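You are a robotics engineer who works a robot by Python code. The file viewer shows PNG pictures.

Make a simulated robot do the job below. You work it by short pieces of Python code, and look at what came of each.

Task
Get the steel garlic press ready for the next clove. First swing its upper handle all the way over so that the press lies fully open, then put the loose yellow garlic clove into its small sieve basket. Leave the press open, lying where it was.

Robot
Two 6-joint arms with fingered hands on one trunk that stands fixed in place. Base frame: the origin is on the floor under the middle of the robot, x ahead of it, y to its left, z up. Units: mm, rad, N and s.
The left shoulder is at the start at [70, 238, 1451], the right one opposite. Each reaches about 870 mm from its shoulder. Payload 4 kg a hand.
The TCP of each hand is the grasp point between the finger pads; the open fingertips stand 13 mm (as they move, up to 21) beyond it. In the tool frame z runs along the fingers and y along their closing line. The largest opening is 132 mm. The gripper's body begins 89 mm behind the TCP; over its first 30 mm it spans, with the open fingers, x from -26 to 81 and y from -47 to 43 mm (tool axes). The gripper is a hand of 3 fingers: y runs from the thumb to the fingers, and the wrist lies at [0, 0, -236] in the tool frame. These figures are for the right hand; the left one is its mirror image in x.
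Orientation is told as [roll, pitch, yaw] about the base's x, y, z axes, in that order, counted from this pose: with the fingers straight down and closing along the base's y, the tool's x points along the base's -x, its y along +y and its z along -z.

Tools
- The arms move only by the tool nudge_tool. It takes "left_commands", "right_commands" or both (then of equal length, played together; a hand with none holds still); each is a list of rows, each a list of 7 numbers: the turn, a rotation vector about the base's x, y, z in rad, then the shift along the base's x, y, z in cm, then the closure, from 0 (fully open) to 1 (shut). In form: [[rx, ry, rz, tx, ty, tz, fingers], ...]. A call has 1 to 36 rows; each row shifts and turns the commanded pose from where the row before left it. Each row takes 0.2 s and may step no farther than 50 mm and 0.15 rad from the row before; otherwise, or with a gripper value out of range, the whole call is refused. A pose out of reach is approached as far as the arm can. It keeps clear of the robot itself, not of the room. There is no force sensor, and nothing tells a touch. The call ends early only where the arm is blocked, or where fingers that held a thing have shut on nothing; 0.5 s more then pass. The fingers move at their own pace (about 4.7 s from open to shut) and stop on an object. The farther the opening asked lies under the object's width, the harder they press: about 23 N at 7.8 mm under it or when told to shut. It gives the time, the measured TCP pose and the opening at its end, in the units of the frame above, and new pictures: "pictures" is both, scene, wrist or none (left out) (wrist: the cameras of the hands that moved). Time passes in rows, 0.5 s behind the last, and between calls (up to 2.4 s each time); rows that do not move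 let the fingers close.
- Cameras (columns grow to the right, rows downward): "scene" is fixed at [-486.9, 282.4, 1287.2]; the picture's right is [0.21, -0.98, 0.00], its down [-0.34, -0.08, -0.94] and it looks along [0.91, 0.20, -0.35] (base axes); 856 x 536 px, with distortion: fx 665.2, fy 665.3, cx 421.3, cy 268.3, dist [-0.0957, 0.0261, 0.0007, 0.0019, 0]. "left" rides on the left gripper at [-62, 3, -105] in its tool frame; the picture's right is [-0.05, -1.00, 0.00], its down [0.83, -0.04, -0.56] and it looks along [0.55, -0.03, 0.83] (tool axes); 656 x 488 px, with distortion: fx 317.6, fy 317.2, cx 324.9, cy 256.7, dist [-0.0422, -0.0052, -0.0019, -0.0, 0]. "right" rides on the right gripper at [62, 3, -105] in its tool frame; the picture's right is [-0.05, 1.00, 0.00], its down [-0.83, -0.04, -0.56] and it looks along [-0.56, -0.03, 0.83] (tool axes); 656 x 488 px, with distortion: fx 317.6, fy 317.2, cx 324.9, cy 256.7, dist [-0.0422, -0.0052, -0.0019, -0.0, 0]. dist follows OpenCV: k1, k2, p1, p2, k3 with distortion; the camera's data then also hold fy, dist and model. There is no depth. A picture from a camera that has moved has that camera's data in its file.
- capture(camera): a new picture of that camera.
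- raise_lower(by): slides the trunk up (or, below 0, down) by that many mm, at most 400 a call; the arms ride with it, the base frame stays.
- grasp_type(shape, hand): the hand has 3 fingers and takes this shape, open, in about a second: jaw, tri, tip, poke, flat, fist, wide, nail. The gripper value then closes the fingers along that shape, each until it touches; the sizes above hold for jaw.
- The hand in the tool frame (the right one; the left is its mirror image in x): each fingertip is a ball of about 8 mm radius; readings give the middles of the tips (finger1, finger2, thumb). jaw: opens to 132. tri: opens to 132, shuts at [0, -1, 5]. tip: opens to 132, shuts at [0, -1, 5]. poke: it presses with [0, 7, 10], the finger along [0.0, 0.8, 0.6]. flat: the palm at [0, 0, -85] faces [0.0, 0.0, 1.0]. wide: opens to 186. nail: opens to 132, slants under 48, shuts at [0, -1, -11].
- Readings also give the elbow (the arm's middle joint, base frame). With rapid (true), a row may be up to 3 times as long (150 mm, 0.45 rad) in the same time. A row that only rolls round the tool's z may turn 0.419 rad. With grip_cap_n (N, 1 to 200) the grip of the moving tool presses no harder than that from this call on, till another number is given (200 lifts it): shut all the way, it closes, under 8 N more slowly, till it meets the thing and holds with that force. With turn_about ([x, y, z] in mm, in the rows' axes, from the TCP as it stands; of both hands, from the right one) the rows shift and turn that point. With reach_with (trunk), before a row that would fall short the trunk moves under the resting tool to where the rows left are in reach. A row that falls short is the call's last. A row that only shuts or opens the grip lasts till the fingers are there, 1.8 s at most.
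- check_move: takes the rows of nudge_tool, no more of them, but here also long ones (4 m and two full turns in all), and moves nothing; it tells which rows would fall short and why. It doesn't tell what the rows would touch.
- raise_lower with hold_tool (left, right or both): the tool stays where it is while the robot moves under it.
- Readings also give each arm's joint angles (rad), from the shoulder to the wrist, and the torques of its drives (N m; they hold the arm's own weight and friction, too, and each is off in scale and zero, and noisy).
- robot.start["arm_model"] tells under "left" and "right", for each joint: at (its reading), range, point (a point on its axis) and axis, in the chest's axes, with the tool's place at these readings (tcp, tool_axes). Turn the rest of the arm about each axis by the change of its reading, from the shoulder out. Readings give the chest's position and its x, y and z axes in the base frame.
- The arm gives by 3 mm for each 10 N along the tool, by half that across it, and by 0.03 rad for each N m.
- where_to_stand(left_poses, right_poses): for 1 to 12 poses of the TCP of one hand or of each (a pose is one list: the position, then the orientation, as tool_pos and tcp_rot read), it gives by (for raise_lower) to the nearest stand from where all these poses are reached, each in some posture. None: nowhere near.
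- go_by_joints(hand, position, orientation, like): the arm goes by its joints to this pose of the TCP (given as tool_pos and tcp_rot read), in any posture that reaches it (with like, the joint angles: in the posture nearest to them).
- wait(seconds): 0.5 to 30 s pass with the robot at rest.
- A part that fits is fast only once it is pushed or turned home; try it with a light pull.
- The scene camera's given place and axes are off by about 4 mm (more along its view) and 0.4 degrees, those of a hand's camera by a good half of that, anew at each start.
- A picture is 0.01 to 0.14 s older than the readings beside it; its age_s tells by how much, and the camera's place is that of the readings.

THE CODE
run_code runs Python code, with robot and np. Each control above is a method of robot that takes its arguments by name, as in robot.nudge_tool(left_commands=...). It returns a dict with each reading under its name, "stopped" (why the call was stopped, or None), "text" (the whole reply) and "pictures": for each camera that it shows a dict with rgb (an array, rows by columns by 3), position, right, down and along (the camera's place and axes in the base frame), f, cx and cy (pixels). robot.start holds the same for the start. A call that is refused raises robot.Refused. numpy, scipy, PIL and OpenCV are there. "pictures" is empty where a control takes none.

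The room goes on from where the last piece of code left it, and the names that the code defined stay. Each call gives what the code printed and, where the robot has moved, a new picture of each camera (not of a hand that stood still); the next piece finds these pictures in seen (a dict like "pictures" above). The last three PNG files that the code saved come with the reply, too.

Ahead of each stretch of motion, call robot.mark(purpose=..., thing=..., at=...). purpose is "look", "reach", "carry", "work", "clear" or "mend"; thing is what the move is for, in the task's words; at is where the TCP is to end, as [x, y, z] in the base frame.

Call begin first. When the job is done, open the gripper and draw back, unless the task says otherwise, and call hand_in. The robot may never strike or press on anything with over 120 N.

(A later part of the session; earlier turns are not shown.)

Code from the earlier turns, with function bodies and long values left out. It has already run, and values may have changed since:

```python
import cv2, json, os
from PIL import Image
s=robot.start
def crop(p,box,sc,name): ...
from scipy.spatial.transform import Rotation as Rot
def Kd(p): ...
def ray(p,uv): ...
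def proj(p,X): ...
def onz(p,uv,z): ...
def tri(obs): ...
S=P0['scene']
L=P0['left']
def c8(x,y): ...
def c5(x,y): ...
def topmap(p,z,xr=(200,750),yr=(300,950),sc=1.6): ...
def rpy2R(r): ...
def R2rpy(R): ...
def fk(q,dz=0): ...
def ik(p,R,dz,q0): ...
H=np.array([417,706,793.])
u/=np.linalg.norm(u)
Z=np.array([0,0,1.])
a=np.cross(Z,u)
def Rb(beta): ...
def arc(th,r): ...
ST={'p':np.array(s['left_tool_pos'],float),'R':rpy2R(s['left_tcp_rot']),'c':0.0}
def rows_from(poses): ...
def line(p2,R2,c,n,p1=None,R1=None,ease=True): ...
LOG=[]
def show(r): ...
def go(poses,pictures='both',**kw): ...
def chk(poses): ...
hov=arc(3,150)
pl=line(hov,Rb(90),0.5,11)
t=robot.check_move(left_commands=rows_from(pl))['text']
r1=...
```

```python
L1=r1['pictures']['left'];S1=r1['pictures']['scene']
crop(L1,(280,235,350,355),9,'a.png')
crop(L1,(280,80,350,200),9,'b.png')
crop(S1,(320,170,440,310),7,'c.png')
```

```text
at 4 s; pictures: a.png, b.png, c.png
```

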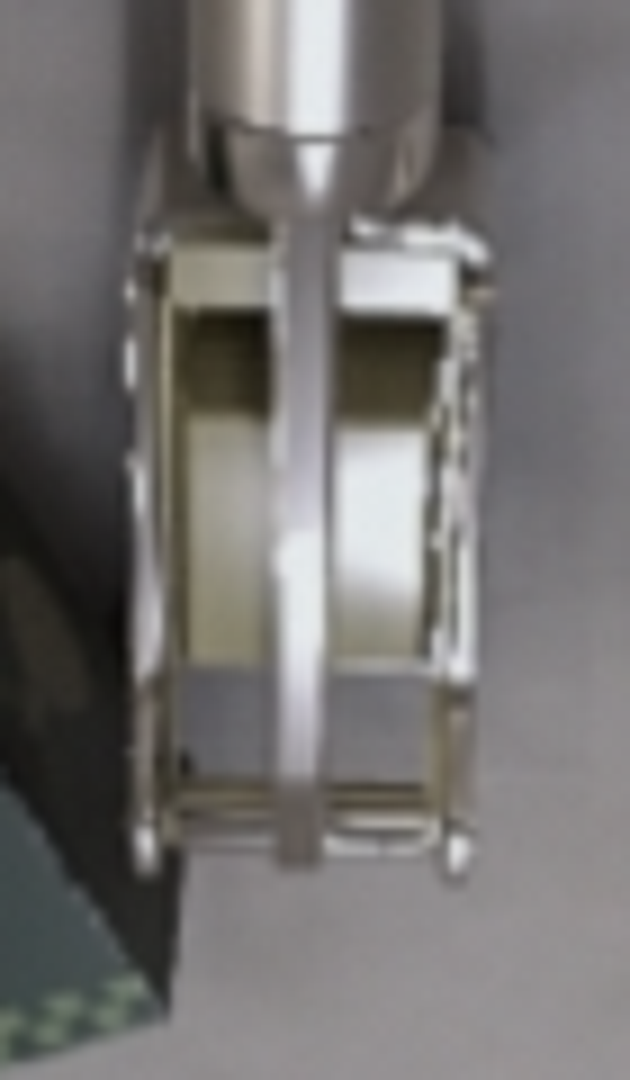

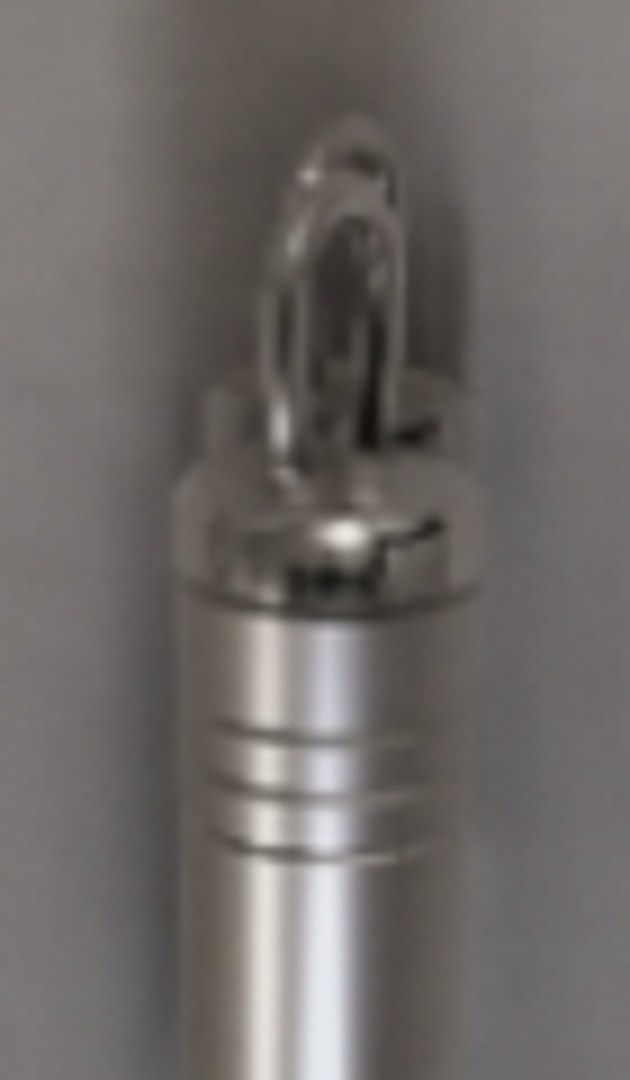

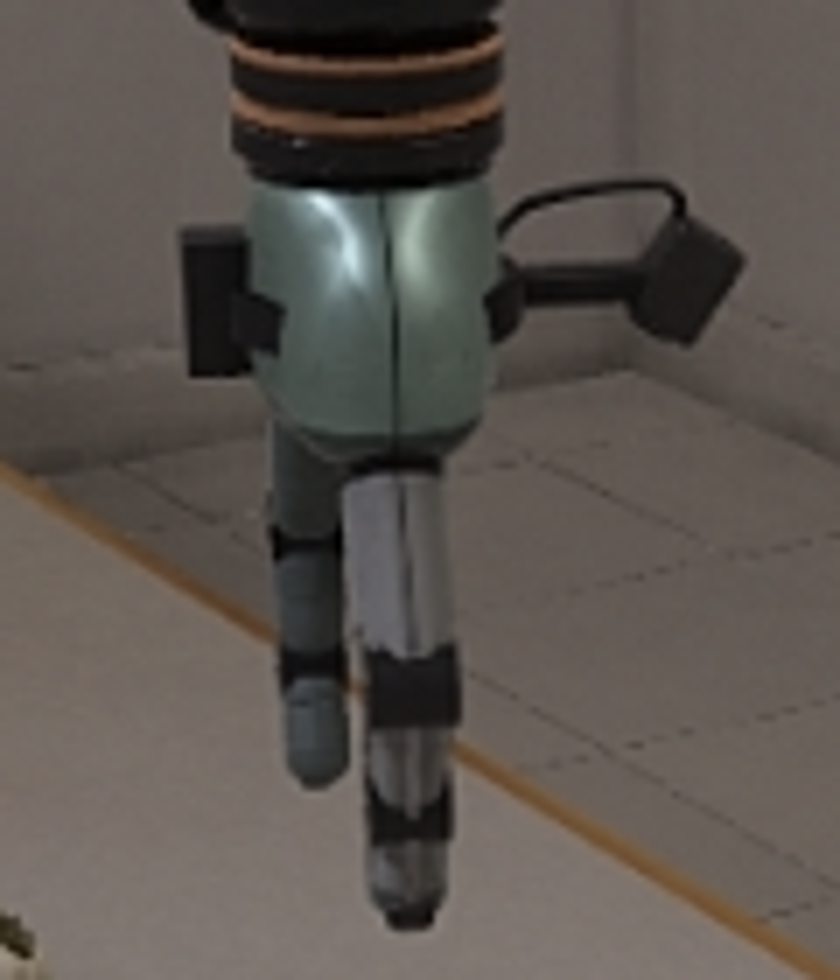

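```python
def ca(x,y): return (280+x/9-0.5,235+y/9-0.5)
def cb(x,y): return (280+x/9-0.5,80+y/9-0.5)
def c4(x,y): return (x/4-0.5,y/4-0.5)
def loc(X): d=np.array(X)-H;return np.array([d@u,d@a,X[2]]).round(1)
for n,o in {
 'hinge near 2':[(L,c4(263,152)),(L1,ca(462,848))],
 'hinge near 3':[(S,c8(137,285)),(L,c4(263,152)),(L1,ca(462,848))],
 'hinge far':[(L,c4(172,12)),(L1,ca(143,845))],
 'hinge mid':[(L,c4(222,78)),(L1,ca(300,843))],
 'box corner2':[(L,c4(105,70)),(L1,ca(165,1015))],
 'box corner3':[(S,c5(328,337)),(L,c4(105,70)),(L1,ca(165,1015))],
 'upper end':[(S,c8(950,157)),(L1,cb(330,490))],
 'upper neck':[(S,c8(583,205)),(L1,ca(315,85))],
 'lower end':[(S,c8(955,282)),(L1,cb(338,390))],
 'skin tip':[(L,c4(976,497)),(L1,(497,209.5))],
 'skin tip3':[(S,c5(762,638)),(L,c4(976,497)),(L1,(497,209.5))],
 'crumb':[(L,(232,280)),(L1,(626,319))],
 'speck':[(S,(142,396)),(L1,(371,424))],
 }.items():
    X,e=tri(o);print(n,X,loc(X),e)
for z in (800,804):
    print(z,[loc(onz(L1,q,z)) for q in (cb(175,620),cb(480,620),ca(190,30),ca(441,30))])
print('plunger',[loc(onz(L1,ca(*q),775)) for q in [(187,412),(425,420),(187,660),(420,660)]])
print('rim',[loc(onz(L1,ca(*q),786)) for q in [(170,250),(455,255),(178,310),(448,316)]])
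print('glass',[loc(onz(L1,q,785)) for q in [(275,245),(240,206),(240,278)]])
crop(S,(278,322,318,366),22,'a.png')
```

```text
hinge near 2 [404.043 702.121 789.935] [ -1.3 -13.5 789.9] [array([-0.5, -0.2]), array([ 0.3, -0.3])]
hinge near 3 [404.536 701.02  792.7  ] [ -0.1 -13.4 792.7] [array([0.8, 0.8]), array([-1.5, -0.8]), array([0.4, 1. ])]
hinge far [431.967 717.535 787.347] [ -5.   18.2 787.3] [array([-1.1, -0.5]), array([ 0.7, -0.6])]
hinge mid [418.836 707.77  789.98 ] [ -0.9   2.4 790. ] [array([-1.2, -0.5]), array([ 0.7, -0.7])]
box corner2 [421.556 734.987 791.567] [-25.1  15.3 791.6] [array([-1.8, -0.8]), array([ 1.1, -1. ])]
box corner3 [422.38  730.402 796.557] [-20.5  14.3 796.6] [array([-0.1,  0.3]), array([-1.6, -2.3]), array([ 1.8, -0. ])]
upper end [486.032 553.325 800.223] [167.5   5.7 800.2] [array([-0.1, -0. ]), array([ 0.1, -0.3])]
upper neck [455.412 623.978 796.095] [ 90.5   4.3 796.1] [array([0., 0.]), array([-0.,  0.])]
lower end [486.424 552.916 770.748] [168.    5.9 770.7] [array([-0.1,  0. ]), array([ 0.1, -0.3])]
skin tip [327.487 552.266 759.023] [ 108.1 -141.3  759. ] [array([ 0.1, -0. ]), array([-0. ,  0.1])]
skin tip3 [328.789 551.903 761.991] [ 108.9 -140.3  762. ] [array([0.3, 0.3]), array([-0.2, -0.7]), array([0.7, 0.7])]
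crumb [113.539 587.1   762.179] [  -5.6 -325.9  762.2] [array([0., 0.]), array([ 0., -0.])]
speck [256.723 878.53  759.919] [-220.6  -82.5  759.9] [array([0.3, 0.6]), array([-0.2,  0.8])]
800 [array([158.5,  15.6, 800. ]), array([159.5,  -4.4, 800. ]), array([ 97.4,  14. , 800. ]), array([ 98.4,  -5.3, 800. ])]
804 [array([159.6,  15.3, 804. ]), array([160.6,  -4.3, 804. ]), array([ 99.7,  13.8, 804. ]), array([100.7,  -5.2, 804. ])]
plunger [array([ 40.4,  15.5, 775. ]), array([ 40.6,  -7.3, 775. ]), array([  8.3,  15.3, 775. ]), array([  9.6,  -8.4, 775. ])]
rim [array([ 66.8,  16.5, 786. ]), array([ 67.6,  -8.4, 786. ]), array([ 60.4,  15.7, 786. ]), array([ 61. ,  -8.2, 786. ])]
glass [array([ 81.2,  34.4, 785. ]), array([112.4,  58.1, 785. ]), array([ 47.8,  64.3, 785. ])]
at 4 s; pictures: a.png
```

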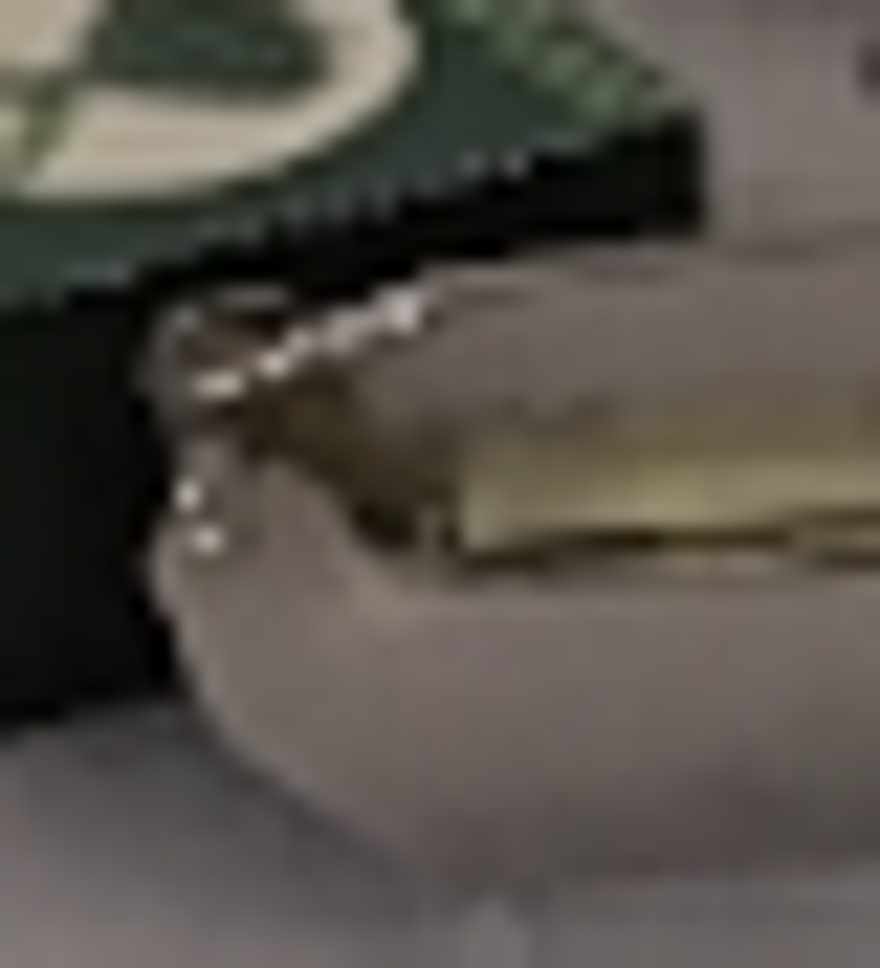

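```python
H=H+2.6*a;H[2]=790.5
ang=np.arctan2(3.1,167);u=np.cos(ang)*u+np.sin(ang)*a;a=np.cross(Z,u)
print(H,u,a)
robot.mark(purpose='reach',thing='upper handle of the garlic press',at=[float(x) for x in arc(3,130)])
r=robot.raise_lower(by=-255,hold_tool='left');show(r);print(r['text'])
c=robot.capture(camera='left');L2=c['pictures']['left']
```

```text
[419.404 706.99  790.5  ] [ 0.398 -0.917  0.   ] [ 0.917  0.398 -0.   ]
stopped None
  time_s 7.9
  left_tool_pos [473.0, 568.3, 886.4]
  left_tcp_rot [0.001, -0.004, -1.182]
  left_grip_width 66.5
  left_fingertips [[-11.7, 41.7, 6.0], [12.0, 41.0, 6.2], [0.4, -42.9, 3.9]]
  left_joint angles [0.419, 0.967, 0.0, 1.41, 0.918, -1.888, 0.251]
  left_joint torques [9.37, 11.92, 0.51, 3.52, -0.03, 0.04, 0.05]
  chest position [3.4, -0.1, 1197.0]
  cmd [474.049 567.495 885.   ] [ 0.    0.   -1.18]
time_s: 7.9
left_tool_pos: [473.0, 568.3, 886.4]
left_tcp_rot: [0.001, -0.004, -1.182]
left_grip_width: 66.5
left_shape: tip
left_fingertips: [[-11.7, 41.7, 6.0], [12.0, 41.0, 6.2], [0.4, -42.9, 3.9]]
left_joint angles: [0.419, 0.967, 0.0, 1.41, 0.918, -1.888, 0.251]
left_joint torques: [9.37, 11.92, 0.51, 3.52, -0.03, 0.04, 0.05]
left_elbow: [171.7, 501.6, 1043.5]
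right_tool_pos: [543.6, -237.7, 776.4]
right_tcp_rot: [-0.002, 0.003, -0.001]
right_grip_width: 131.7
right_shape: jaw
right_fingertips: [[11.7, 74.2, 4.9], [-12.0, 74.6, 4.6], [0.5, -74.5, 3.2]]
right_joint angles: [0.457, 0.0, 0.0, 1.504, -0.002, -1.96, -1.573]
right_joint torques: [11.58, -0.12, 0.52, 4.76, 0.1, 0.12, 0.02]
right_elbow: [239.4, -238.2, 921.2]
trunk travel left (down, up): [-641.0, 299.0]
chest position: [3.4, -0.1, 1197.0]
chest axes: [[1.0, 0.0, -0.0026], [0.0, 1.0, -0.0011], [0.0026, 0.0011, 1.0]]
at 8 s; pictures: scene, right
```

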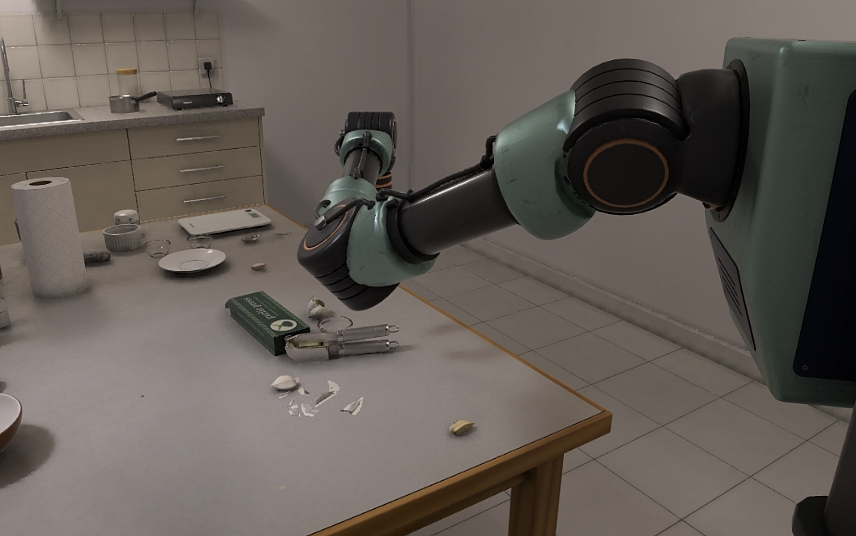

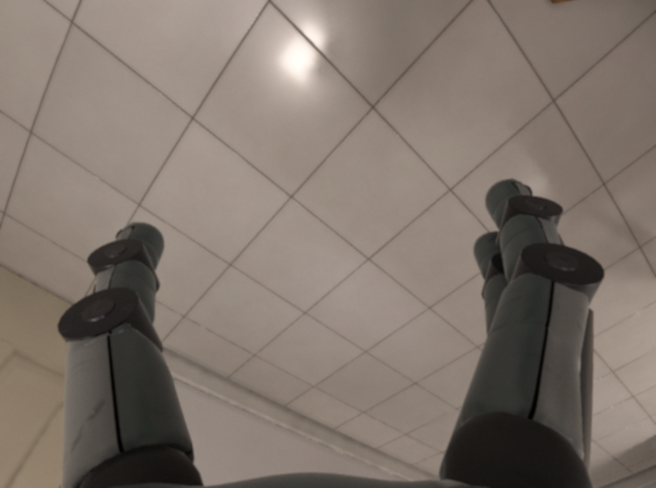

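```python
from scipy.interpolate import PchipInterpolator
DZ=-253
G=np.array([0,-0.5,5.])
def pose(g,be): R=Rb(be);return g-R@G,R
beta=PchipInterpolator([3,30,60,90,115,150,170,190,200],[62,70,79,86,87,77,69,62,58])
RR=128
q=np.array(r['left_joint angles'])
for th in (3,15,30,45,60,75,90,105,120,135,150,160,170,180,190):
    q,e=ik(*pose(arc(th,RR),beta(th)),DZ,q);print(th,round(float(beta(th))),q,round(e,2))
pl=[(*pose(arc(th,RR),beta(th)),0.7) for th in np.linspace(3,192,28)]
chk(pl)
```

```text
3 62 [ 0.435  0.607  0.     1.295  0.061 -1.869  0.124] 0.0
15 66 [ 0.442  0.68   0.     1.345  0.19  -1.918  0.129] 0.0
30 70 [ 0.452  0.788  0.     1.373  0.37  -1.949  0.139] 0.0
45 75 [ 0.458  0.906  0.     1.359  0.559 -1.942  0.138] 0.0
60 79 [ 0.462  1.016  0.     1.301  0.725 -1.906  0.105] 0.0
75 83 [ 0.476  1.1    0.     1.198  0.848 -1.86   0.03 ] 0.0
90 86 [ 0.517  1.139  0.     1.064  0.884 -1.824 -0.082] 0.0
105 87 [ 0.585  1.14   0.     0.916  0.835 -1.788 -0.208] 0.0
120 87 [ 0.682  1.118  0.     0.744  0.732 -1.73  -0.337] 0.0
135 83 [ 0.712  1.093  0.     0.649  0.623 -1.639 -0.395] 0.0
150 77 [ 0.686  1.062  0.     0.607  0.534 -1.535 -0.394] 0.0
160 73 [ 0.658  1.035  0.     0.589  0.474 -1.465 -0.373] 0.0
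170 69 [ 0.626  1.     0.     0.579  0.405 -1.396 -0.335] 0.0
180 66 [ 0.613  0.958  0.     0.551  0.328 -1.33  -0.297] 0.0
190 62 [ 0.605  0.911  0.     0.52   0.238 -1.267 -0.246] 0.0
every row is in reach
left fingertips at the last pose, as now bent (base frame): [[410.0, 829.0, 760.0], [401.0, 849.0, 771.0], [329.0, 805.0, 767.0]]
at 8 s; pictures: scene
```

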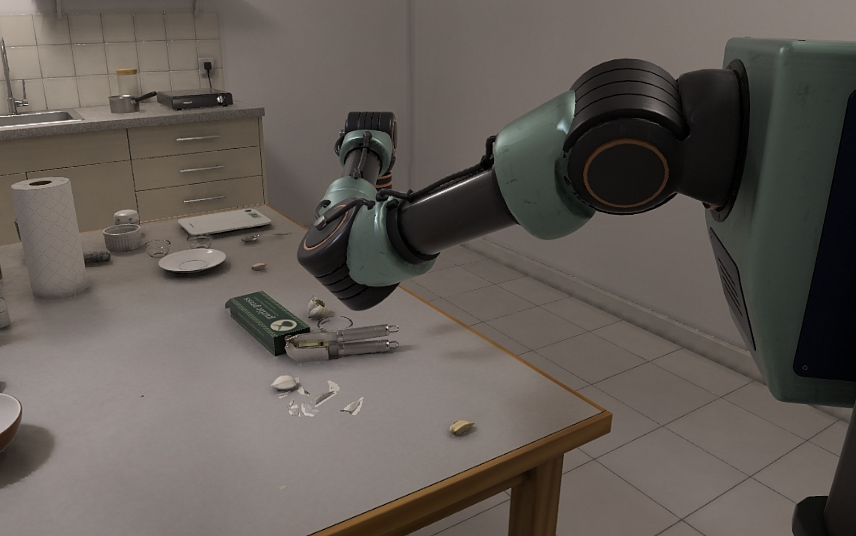

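```python
ST['p']=np.array([473.6,568.0,885.7])
pg,Rg=pose(arc(3,RR),62)
pl=line(pg,Rg,0.69,9)
r2=go(pl)
L2=r2['pictures']['left'];S2=r2['pictures']['scene']
def over(p,pts,box,sc,name,col=(255,0,0)):
    im=Image.fromarray(np.array(p['rgb']).astype(np.uint8)).crop(box)
    im=np.array(im.resize((int(im.width*sc),int(im.height*sc)),Image.BICUBIC))
    if len(pts):
        for q in proj(p,np.array(pts,float)):
            cv2.circle(im,(int((q[0]+0.5-box[0])*sc),int((q[1]+0.5-box[1])*sc)),2,col,-1)
    Image.fromarray(im).save(name)
def tips(r): return np.array(r['left_tool_pos'])+np.array(r['left_fingertips'])@rpy2R(r['left_tcp_rot']).T
def hmodel(th): return [arc(th,x)+k*a for x in (90,110,128,150,167) for k in (-9.85,0,9.85)]+[H+k*a for k in (-15,0,15)]
over(L2,hmodel(3.2)+list(tips(r2)),(200,60,460,360),3.4,'a.png')
over(S2,hmodel(3.2)+list(tips(r2)),(270,290,410,375),8,'b.png')
print([loc(t) for t in tips(r2)])
```

```text
stopped None
  time_s 10.9
  left_tool_pos [470.6, 587.1, 803.0]
  left_tcp_rot [-0.001, 0.49, -1.161]
  left_grip_width 40.5
  left_fingertips [[-11.6, 28.3, 5.0], [12.0, 27.9, 5.7], [0.3, -30.8, 4.1]]
  left_joint angles [0.421, 0.621, 0.0, 1.325, 0.079, -1.885, 0.133]
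  left_joint torques [11.72, 9.51, 0.54, 5.11, -0.38, -0.1, 0.05]
  chest position [3.4, -0.3, 1197.0]
  cmd [471.664 587.768 801.614] [ 0.     0.489 -1.162]
[array([138.2,  27.6, 793.1]), array([117.1,  27.1, 803.6]), array([128.2, -31.5, 799.6])]
at 11 s; pictures: scene, left, a.png, b.png
```

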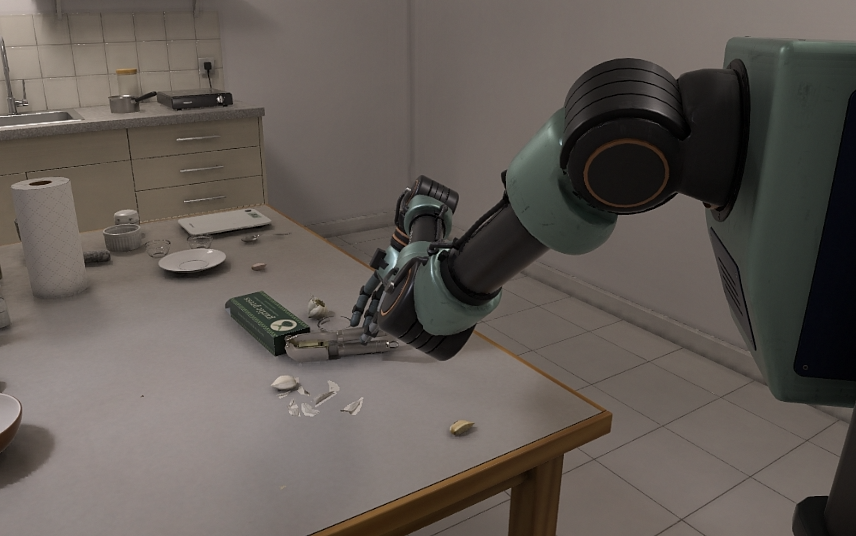

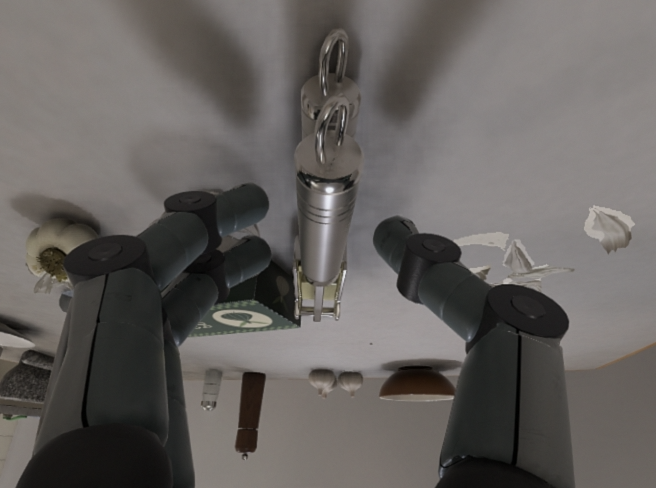

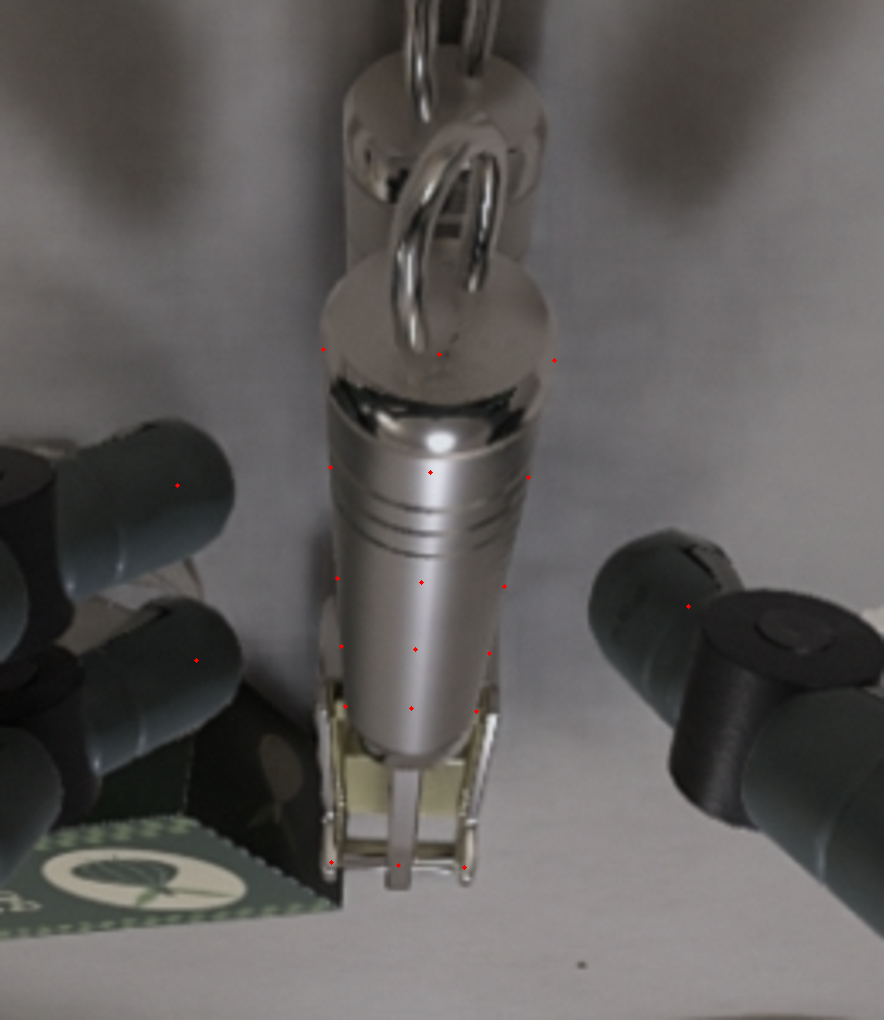

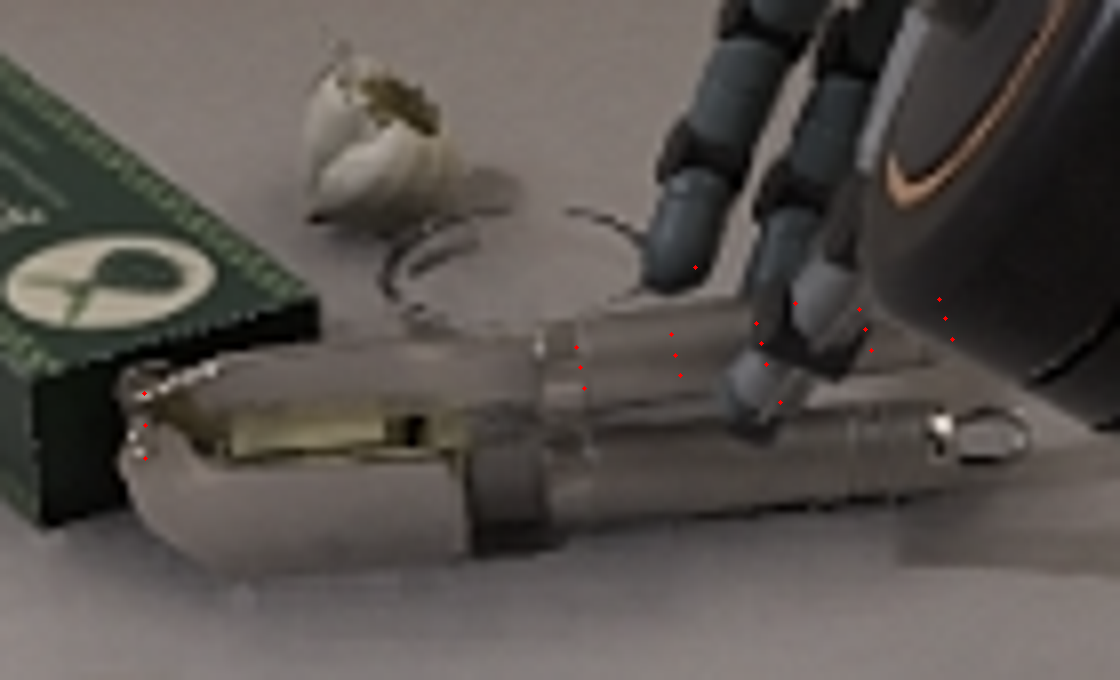

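```python
def cc(x,y): return (200+x/3.4-0.5,60+y/3.4-0.5)
for n,o in {
 'upper end':[(L2,cc(438,324)),(L1,cb(330,490))],
 'lower end':[(L2,cc(446,112)),(L1,cb(338,395))],
 'ring top mid':[(L2,cc(427,535)),(L1,cb(325,800))],
 'cap seam top':[(L2,cc(432,459)),(L1,cb(327,615))],
 'neck seam top':[(L2,cc(409,755)),(L1,ca(315,138))],
 'hinge near':[(L2,cc(468,868)),(L1,ca(458,843)),(L,c4(260,148))],
 'hinge far':[(L2,cc(331,865)),(L1,ca(147,843)),(L,c4(175,15))],
 'box':[(L2,cc(342,909)),(L1,ca(165,1015)),(L,c4(105,70))],
 'speck':[(L2,cc(582,965)),(L1,(371,424))],
 }.items():
    X,e=tri(o);print(n,X,loc(X),e)
```

```text
upper end [485.744 554.454 795.748] [166.3   0.2 795.7] [array([ 0.1, -0. ]), array([-0.1, -0. ])]
lower end [485.861 554.107 766.445] [166.7   0.1 766.4] [array([-0.5, -0. ]), array([ 0.3, -0. ])]
ring top mid [478.652 570.391 805.842] [148.9  -0.  805.8] [array([ 0.4, -0. ]), array([-0.2,  0. ])]
cap seam top [483.569 559.274 806.452] [161.1   0.1 806.5] [array([ 0.5, -0. ]), array([-0.3,  0. ])]
neck seam top [455.126 624.458 803.073] [ 89.9  -0.1 803.1] [array([ 0.3, -0. ]), array([-0.2,  0. ])]
hinge near [404.674 701.876 790.199] [ -1.2 -15.5 790.2] [array([-0.3, -0. ]), array([0.2, 0.1]), array([0.1, 0. ])]
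hinge far [431.946 715.408 789.665] [ -2.7  14.9 789.7] [array([ 0.6, -0.6]), array([ 0.9, -0. ]), array([-1.5, -1.5])]
box [422.029 732.821 794.211] [-22.7  12.7 794.2] [array([ 0.4, -0.6]), array([ 1.3, -0.3]), array([-2. , -1.6])]
speck [256.755 877.402 759.404] [-221.1  -81.4  759.4] [array([-0.2,  0. ]), array([0.1, 0. ])]
at 11 s; pictures: none, as the robot has not moved
```

```python
H=H-1.5*u;H[2]=790
p=ST['p']+[0,0,-4.3]+0.4*a
pl=[(ST['p']+[0,0,-2.5],ST['R'],0.74),(p,ST['R'],0.79),(p,ST['R'],1.0)]
r3=go(pl,grip_cap_n=3)
print([loc(t) for t in tips(r3)])
L3=r3['pictures']['left'];S3=r3['pictures']['scene']
over(L3,hmodel(2.2)+list(tips(r3)),(200,60,460,360),3.4,'a.png')
```

```text
stopped None
  time_s 13.0
  left_tool_pos [470.2, 587.3, 798.1]
  left_tcp_rot [-0.001, 0.49, -1.163]
  left_grip_width 13.8
  left_fingertips [[-12.0, 14.1, 4.8], [11.0, 16.3, 6.1], [0.4, -17.3, 4.2]]
  left_joint angles [0.417, 0.614, 0.0, 1.318, 0.075, -1.873, 0.134]
  left_joint torques [11.38, 9.19, 0.41, 5.17, -0.56, -0.01, 0.07]
  chest position [3.5, -0.5, 1197.0]
  cmd [472.031 587.927 797.314] [ 0.     0.489 -1.162]
[array([139.9,  13.1, 788.2]), array([119. ,  15.3, 797.9]), array([129.2, -18.3, 794.6])]
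at 13 s; pictures: scene, left, a.png
```

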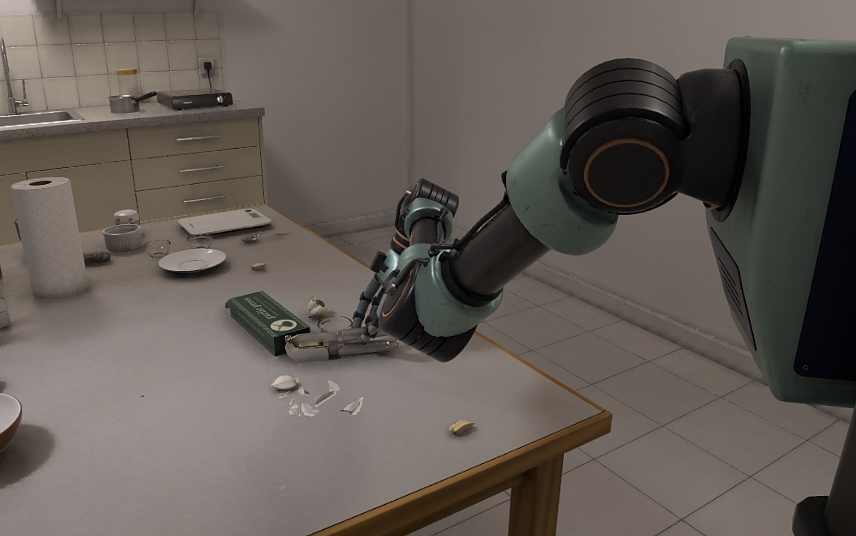

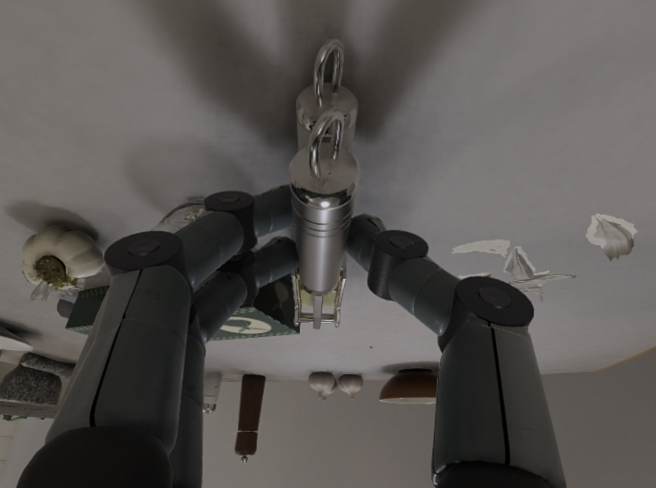

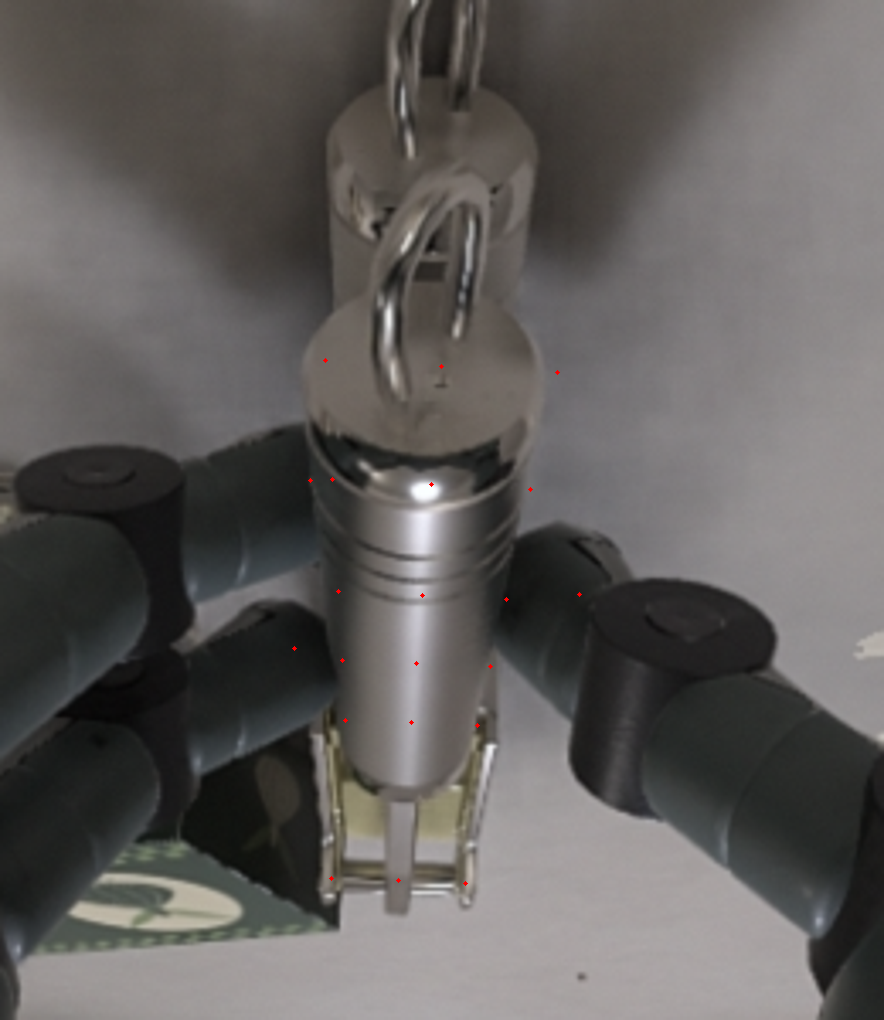

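```python
RR=129.3;TH=2.0
OFF=ST['p']+ST['R']@G-arc(TH,RR);print(OFF)
def swing(ths,rs=None,da=None):
    out=[]
    for i,th in enumerate(ths):
        g=arc(th,RR if rs is None else rs[i])+OFF+(0 if da is None else da[i])*a
        out.append((*pose(g,float(beta(max(th,3)))),1.0))
    return out
robot.mark(purpose='work',thing='upper handle of the garlic press',at=[float(x) for x in pose(arc(186,RR),63)[0]])
r4=go(swing([3.5,6.5,10.5,15,20,25,30,35,40,45,49,52]))
def look(r,th):
    print([loc(t) for t in tips(r)])
    over(r['pictures']['left'],hmodel(th),(150,0,500,488),2.2,'a.png')
    over(r['pictures']['scene'],hmodel(th),(170,220,410,390),5,'b.png')
look(r4,52)
```

```text
[ 0.408  0.064 -1.614]
stopped None
  time_s 16.4
  left_tool_pos [450.1, 634.4, 895.4]
  left_tcp_rot [-0.002, 0.231, -1.168]
  left_grip_width 11.8
  left_fingertips [[-12.2, 13.2, 5.0], [11.8, 15.0, 5.5], [0.0, -15.5, 4.4]]
  left_joint angles [0.44, 0.981, 0.0, 1.36, 0.674, -1.927, 0.141]
  left_joint torques [9.89, 13.36, 0.51, 4.54, -0.05, -0.04, 0.12]
  chest position [3.4, 0.3, 1197.0]
  cmd [451.808 634.549 895.143] [ 0.     0.231 -1.162]
[array([ 91.1,  12.4, 887.7]), array([ 67.7,  14.3, 892.7]), array([ 79.2, -16.2, 891.1])]
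at 16 s; pictures: scene, left, a.png, b.png
```

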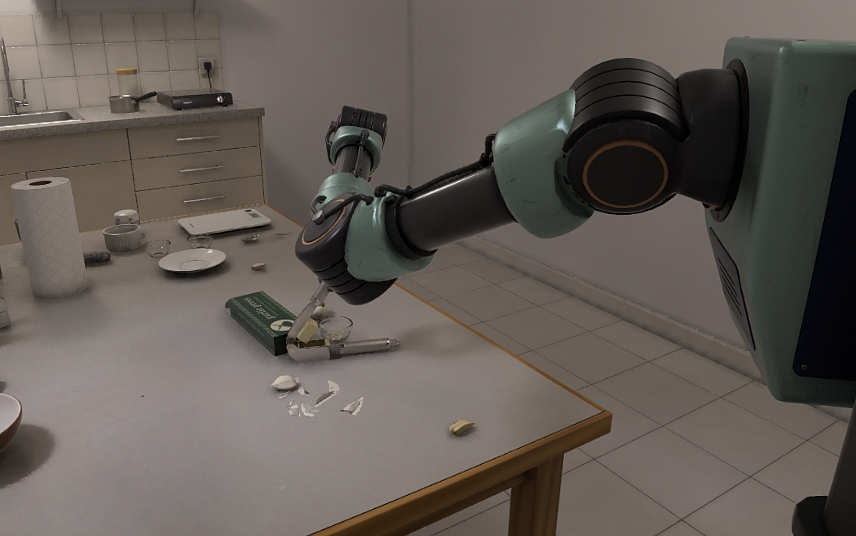

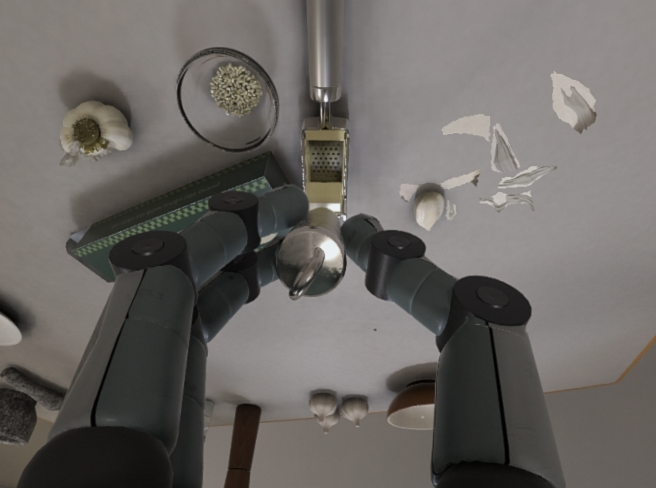

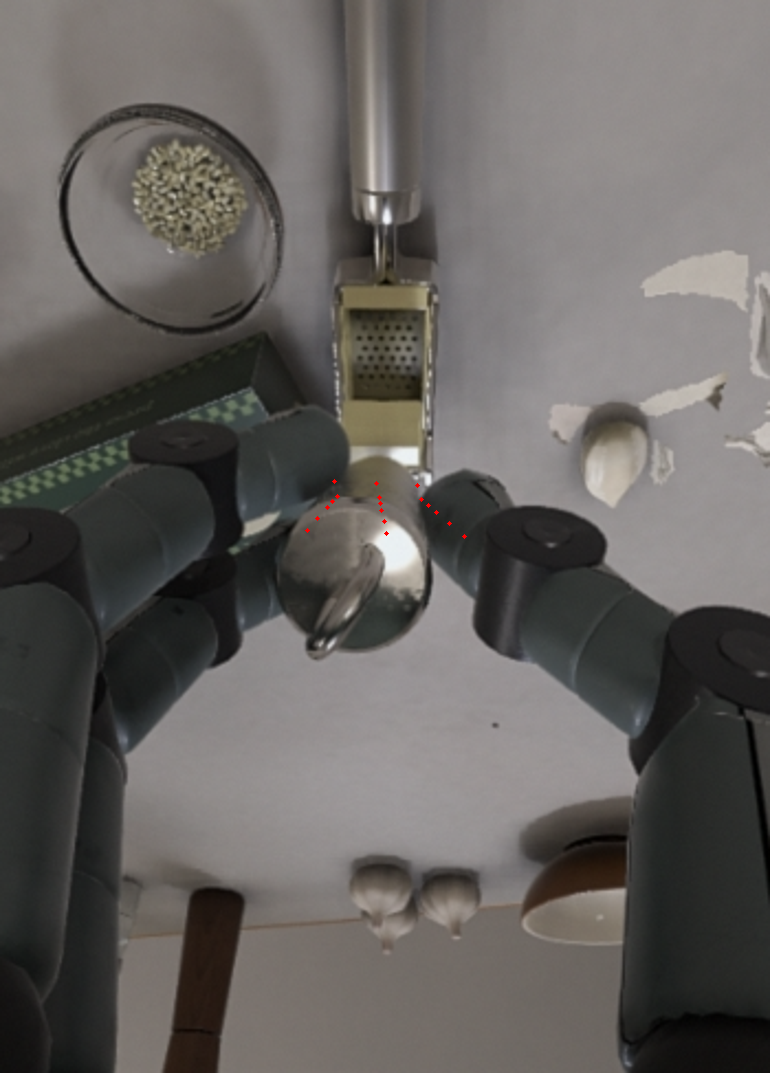

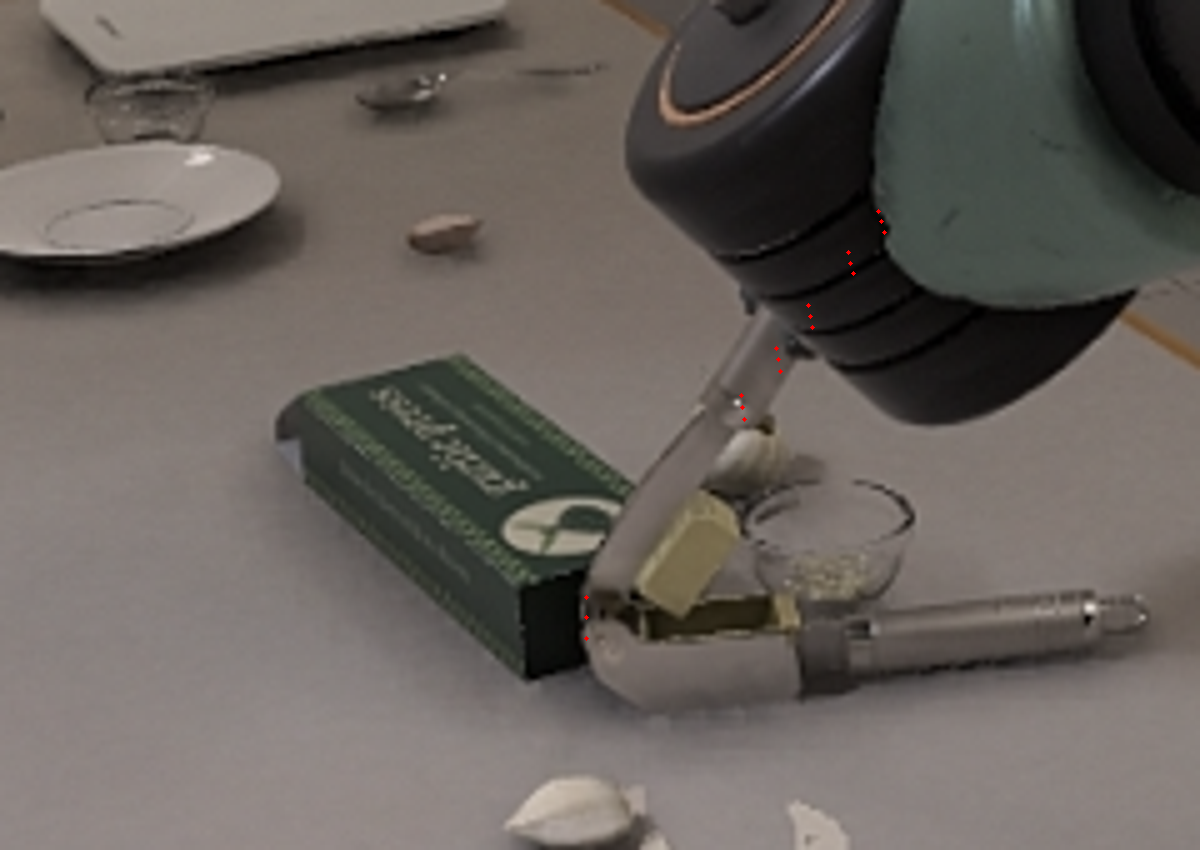

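```python
L4=r4['pictures']['left'];S4=r4['pictures']['scene']
ths=[55,60,66,72,78,84,90,96,102,108,114,120,125,128]
da=np.interp(ths,[52,72,105,128],[0,-2.5,-2.5,-1.5])
rs=np.interp(ths,[52,80,128],[RR,RR-0.5,RR-2.5])
r5=go(swing(ths,rs,da))
look(r5,128)
```

```text
stopped None
  time_s 19.8
  left_tool_pos [384.6, 779.0, 896.3]
  left_tcp_rot [0.003, 0.085, -1.162]
  left_grip_width 11.8
  left_fingertips [[-12.2, 13.2, 5.0], [11.8, 15.0, 5.5], [0.0, -15.5, 4.4]]
  left_joint angles [0.641, 1.134, 0.0, 0.735, 0.747, -1.689, -0.349]
  left_joint torques [8.5, 12.94, 0.42, 4.23, 0.12, 0.02, 0.06]
  chest position [2.9, 0.4, 1197.0]
  cmd [387.408 779.244 893.287] [ 0.     0.089 -1.162]
[array([-66.7,   9.9, 890.3]), array([-90.6,  11.7, 891.9]), array([-78.8, -18.8, 891.9])]
at 20 s; pictures: scene, left, a.png, b.png
```

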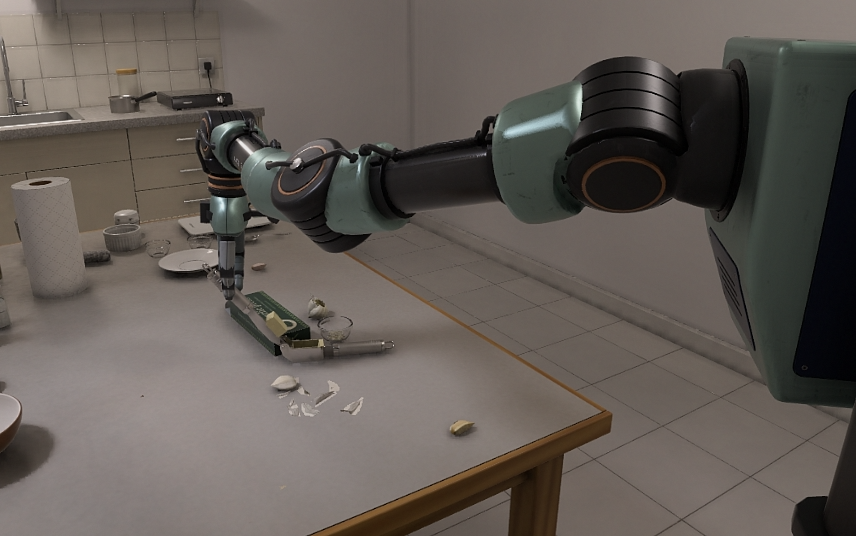

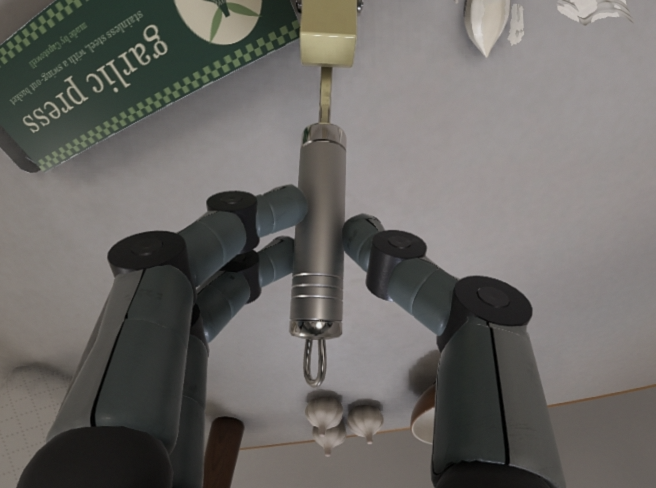

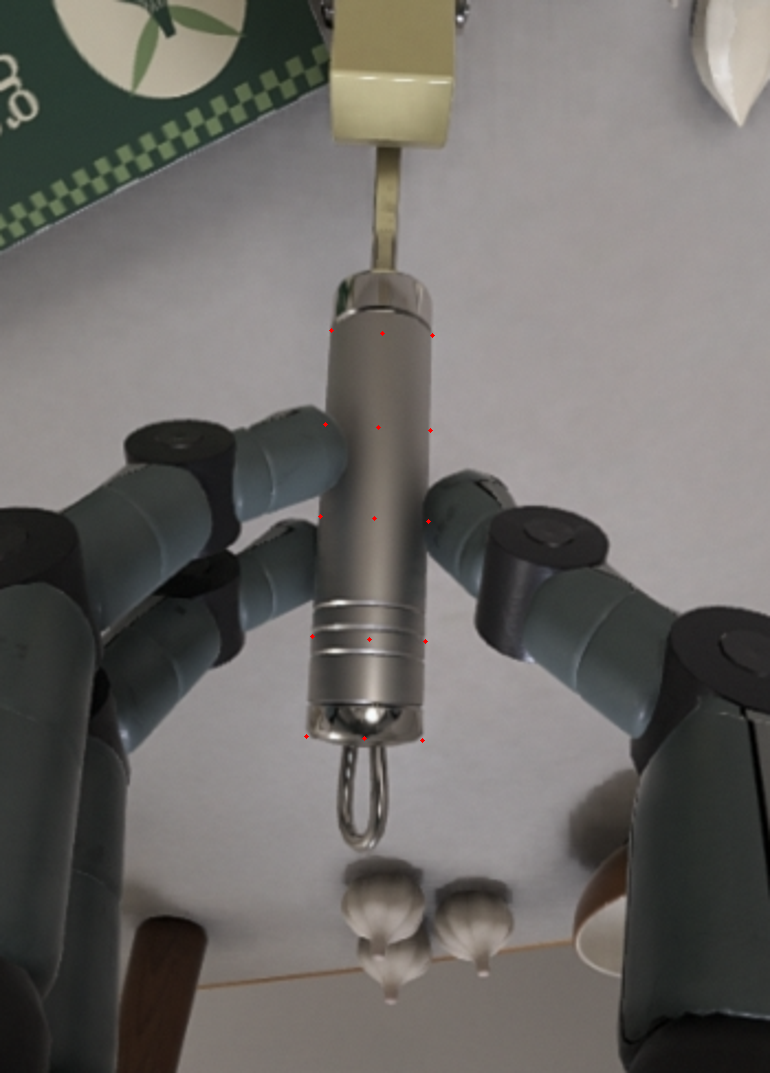

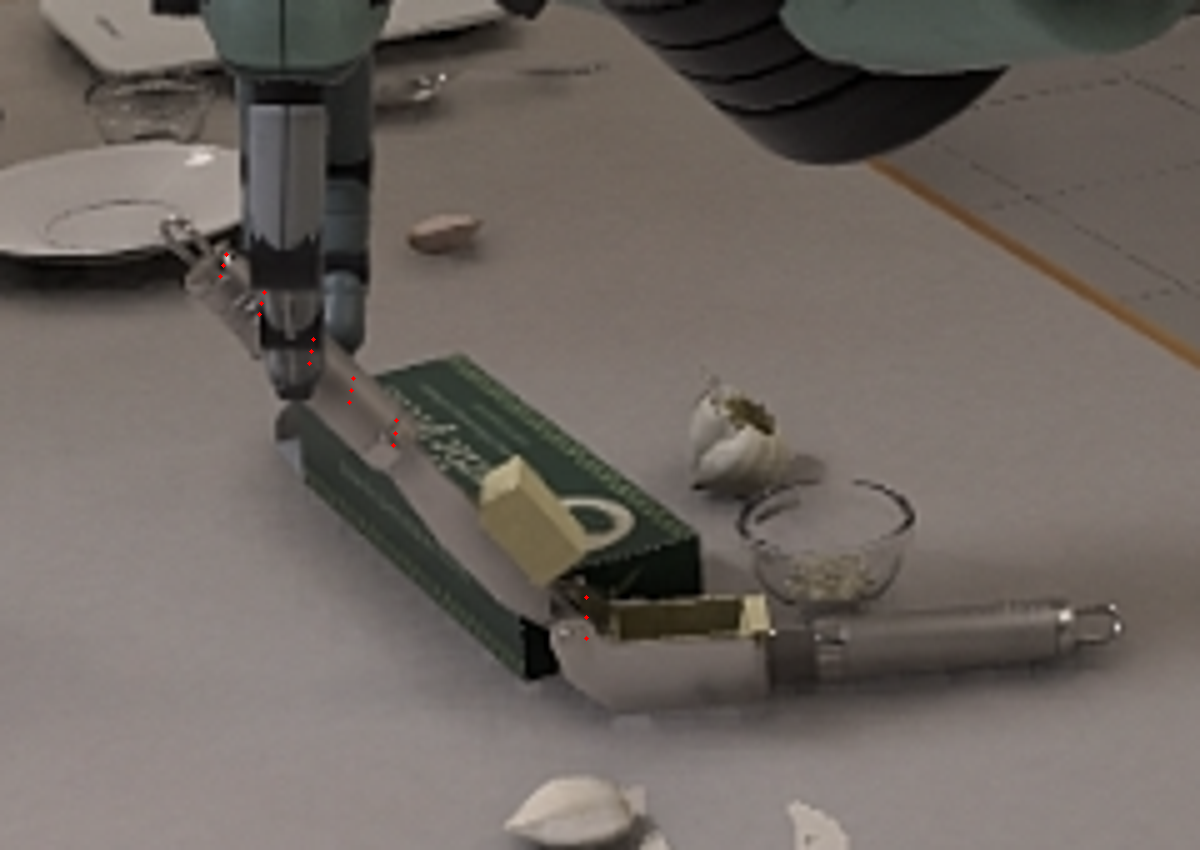

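```python
L5=r5['pictures']['left'];S5=r5['pictures']['scene']
ths=[131,135,140,145,150,155,160,165,169,172,174]
da=np.interp(ths,[128,174],[-1.5,-0.5])
rs=np.interp(ths,[128,174],[RR-2.5,RR-3.5])
r6=go(swing(ths,rs,da))
look(r6,174)
```

```text
stopped stopped in row 10 (left hand): the held thing left the tool; the commanded pose is now the measured one
  time_s 21.9
  left_tool_pos [369.4, 819.3, 817.8]
  left_tcp_rot [0.004, 0.356, -1.16]
  left_grip_width 0.0
  left_fingertips [[-11.3, 6.2, 5.4], [12.2, 5.7, 4.7], [-0.1, -6.3, 4.3]]
  left_joint angles [0.553, 1.03, 0.0, 0.653, 0.48, -1.422, -0.307]
  left_joint torques [9.0, 14.12, 0.49, 4.2, -0.3, 0.11, 0.03]
  chest position [3.0, 1.5, 1195.6]
  cmd [370.188 821.457 806.157] [ 0.     0.392 -1.162]
time_s: 21.9
left_tool_pos: [369.4, 819.3, 817.8]
left_tcp_rot: [0.004, 0.356, -1.16]
left_grip_width: 0.0
left_shape: tip
left_fingertips: [[-11.3, 6.2, 5.4], [12.2, 5.7, 4.7], [-0.1, -6.3, 4.3]]
left_joint angles: [0.553, 1.03, 0.0, 0.653, 0.48, -1.422, -0.307]
left_joint torques: [9.0, 14.12, 0.49, 4.2, -0.3, 0.11, 0.03]
left_elbow: [186.6, 512.6, 1071.7]
right_tool_pos: [543.1, -237.1, 775.5]
right_tcp_rot: [-0.002, 0.003, -0.001]
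right_grip_width: 131.7
right_shape: jaw
right_fingertips: [[11.7, 74.2, 4.9], [-12.0, 74.6, 4.6], [0.5, -74.5, 3.2]]
right_joint angles: [0.457, 0.0, 0.0, 1.501, 0.0, -1.957, -1.573]
right_joint torques: [11.59, -0.59, -0.53, 4.86, 0.06, 0.03, 0.0]
right_elbow: [238.6, -240.5, 921.8]
left joints allow a turn about the tool's z of: [2.618, -3.316]
trunk travel left (down, up): [-642.0, 298.0]
chest position: [3.0, 1.5, 1195.6]
chest axes: [[1.0, 0.0, -0.0023], [0.0, 1.0, -0.0016], [0.0023, 0.0016, 1.0]]
stopped in row 10 (left hand): the held thing left the tool; the commanded pose is now the measured one
[array([-112.7,    5.1,  808.8]), array([-134.5,    4.5,  817.7]), array([-122.8,   -7.5,  813.7])]
at 22 s; pictures: scene, left, a.png, b.png
```

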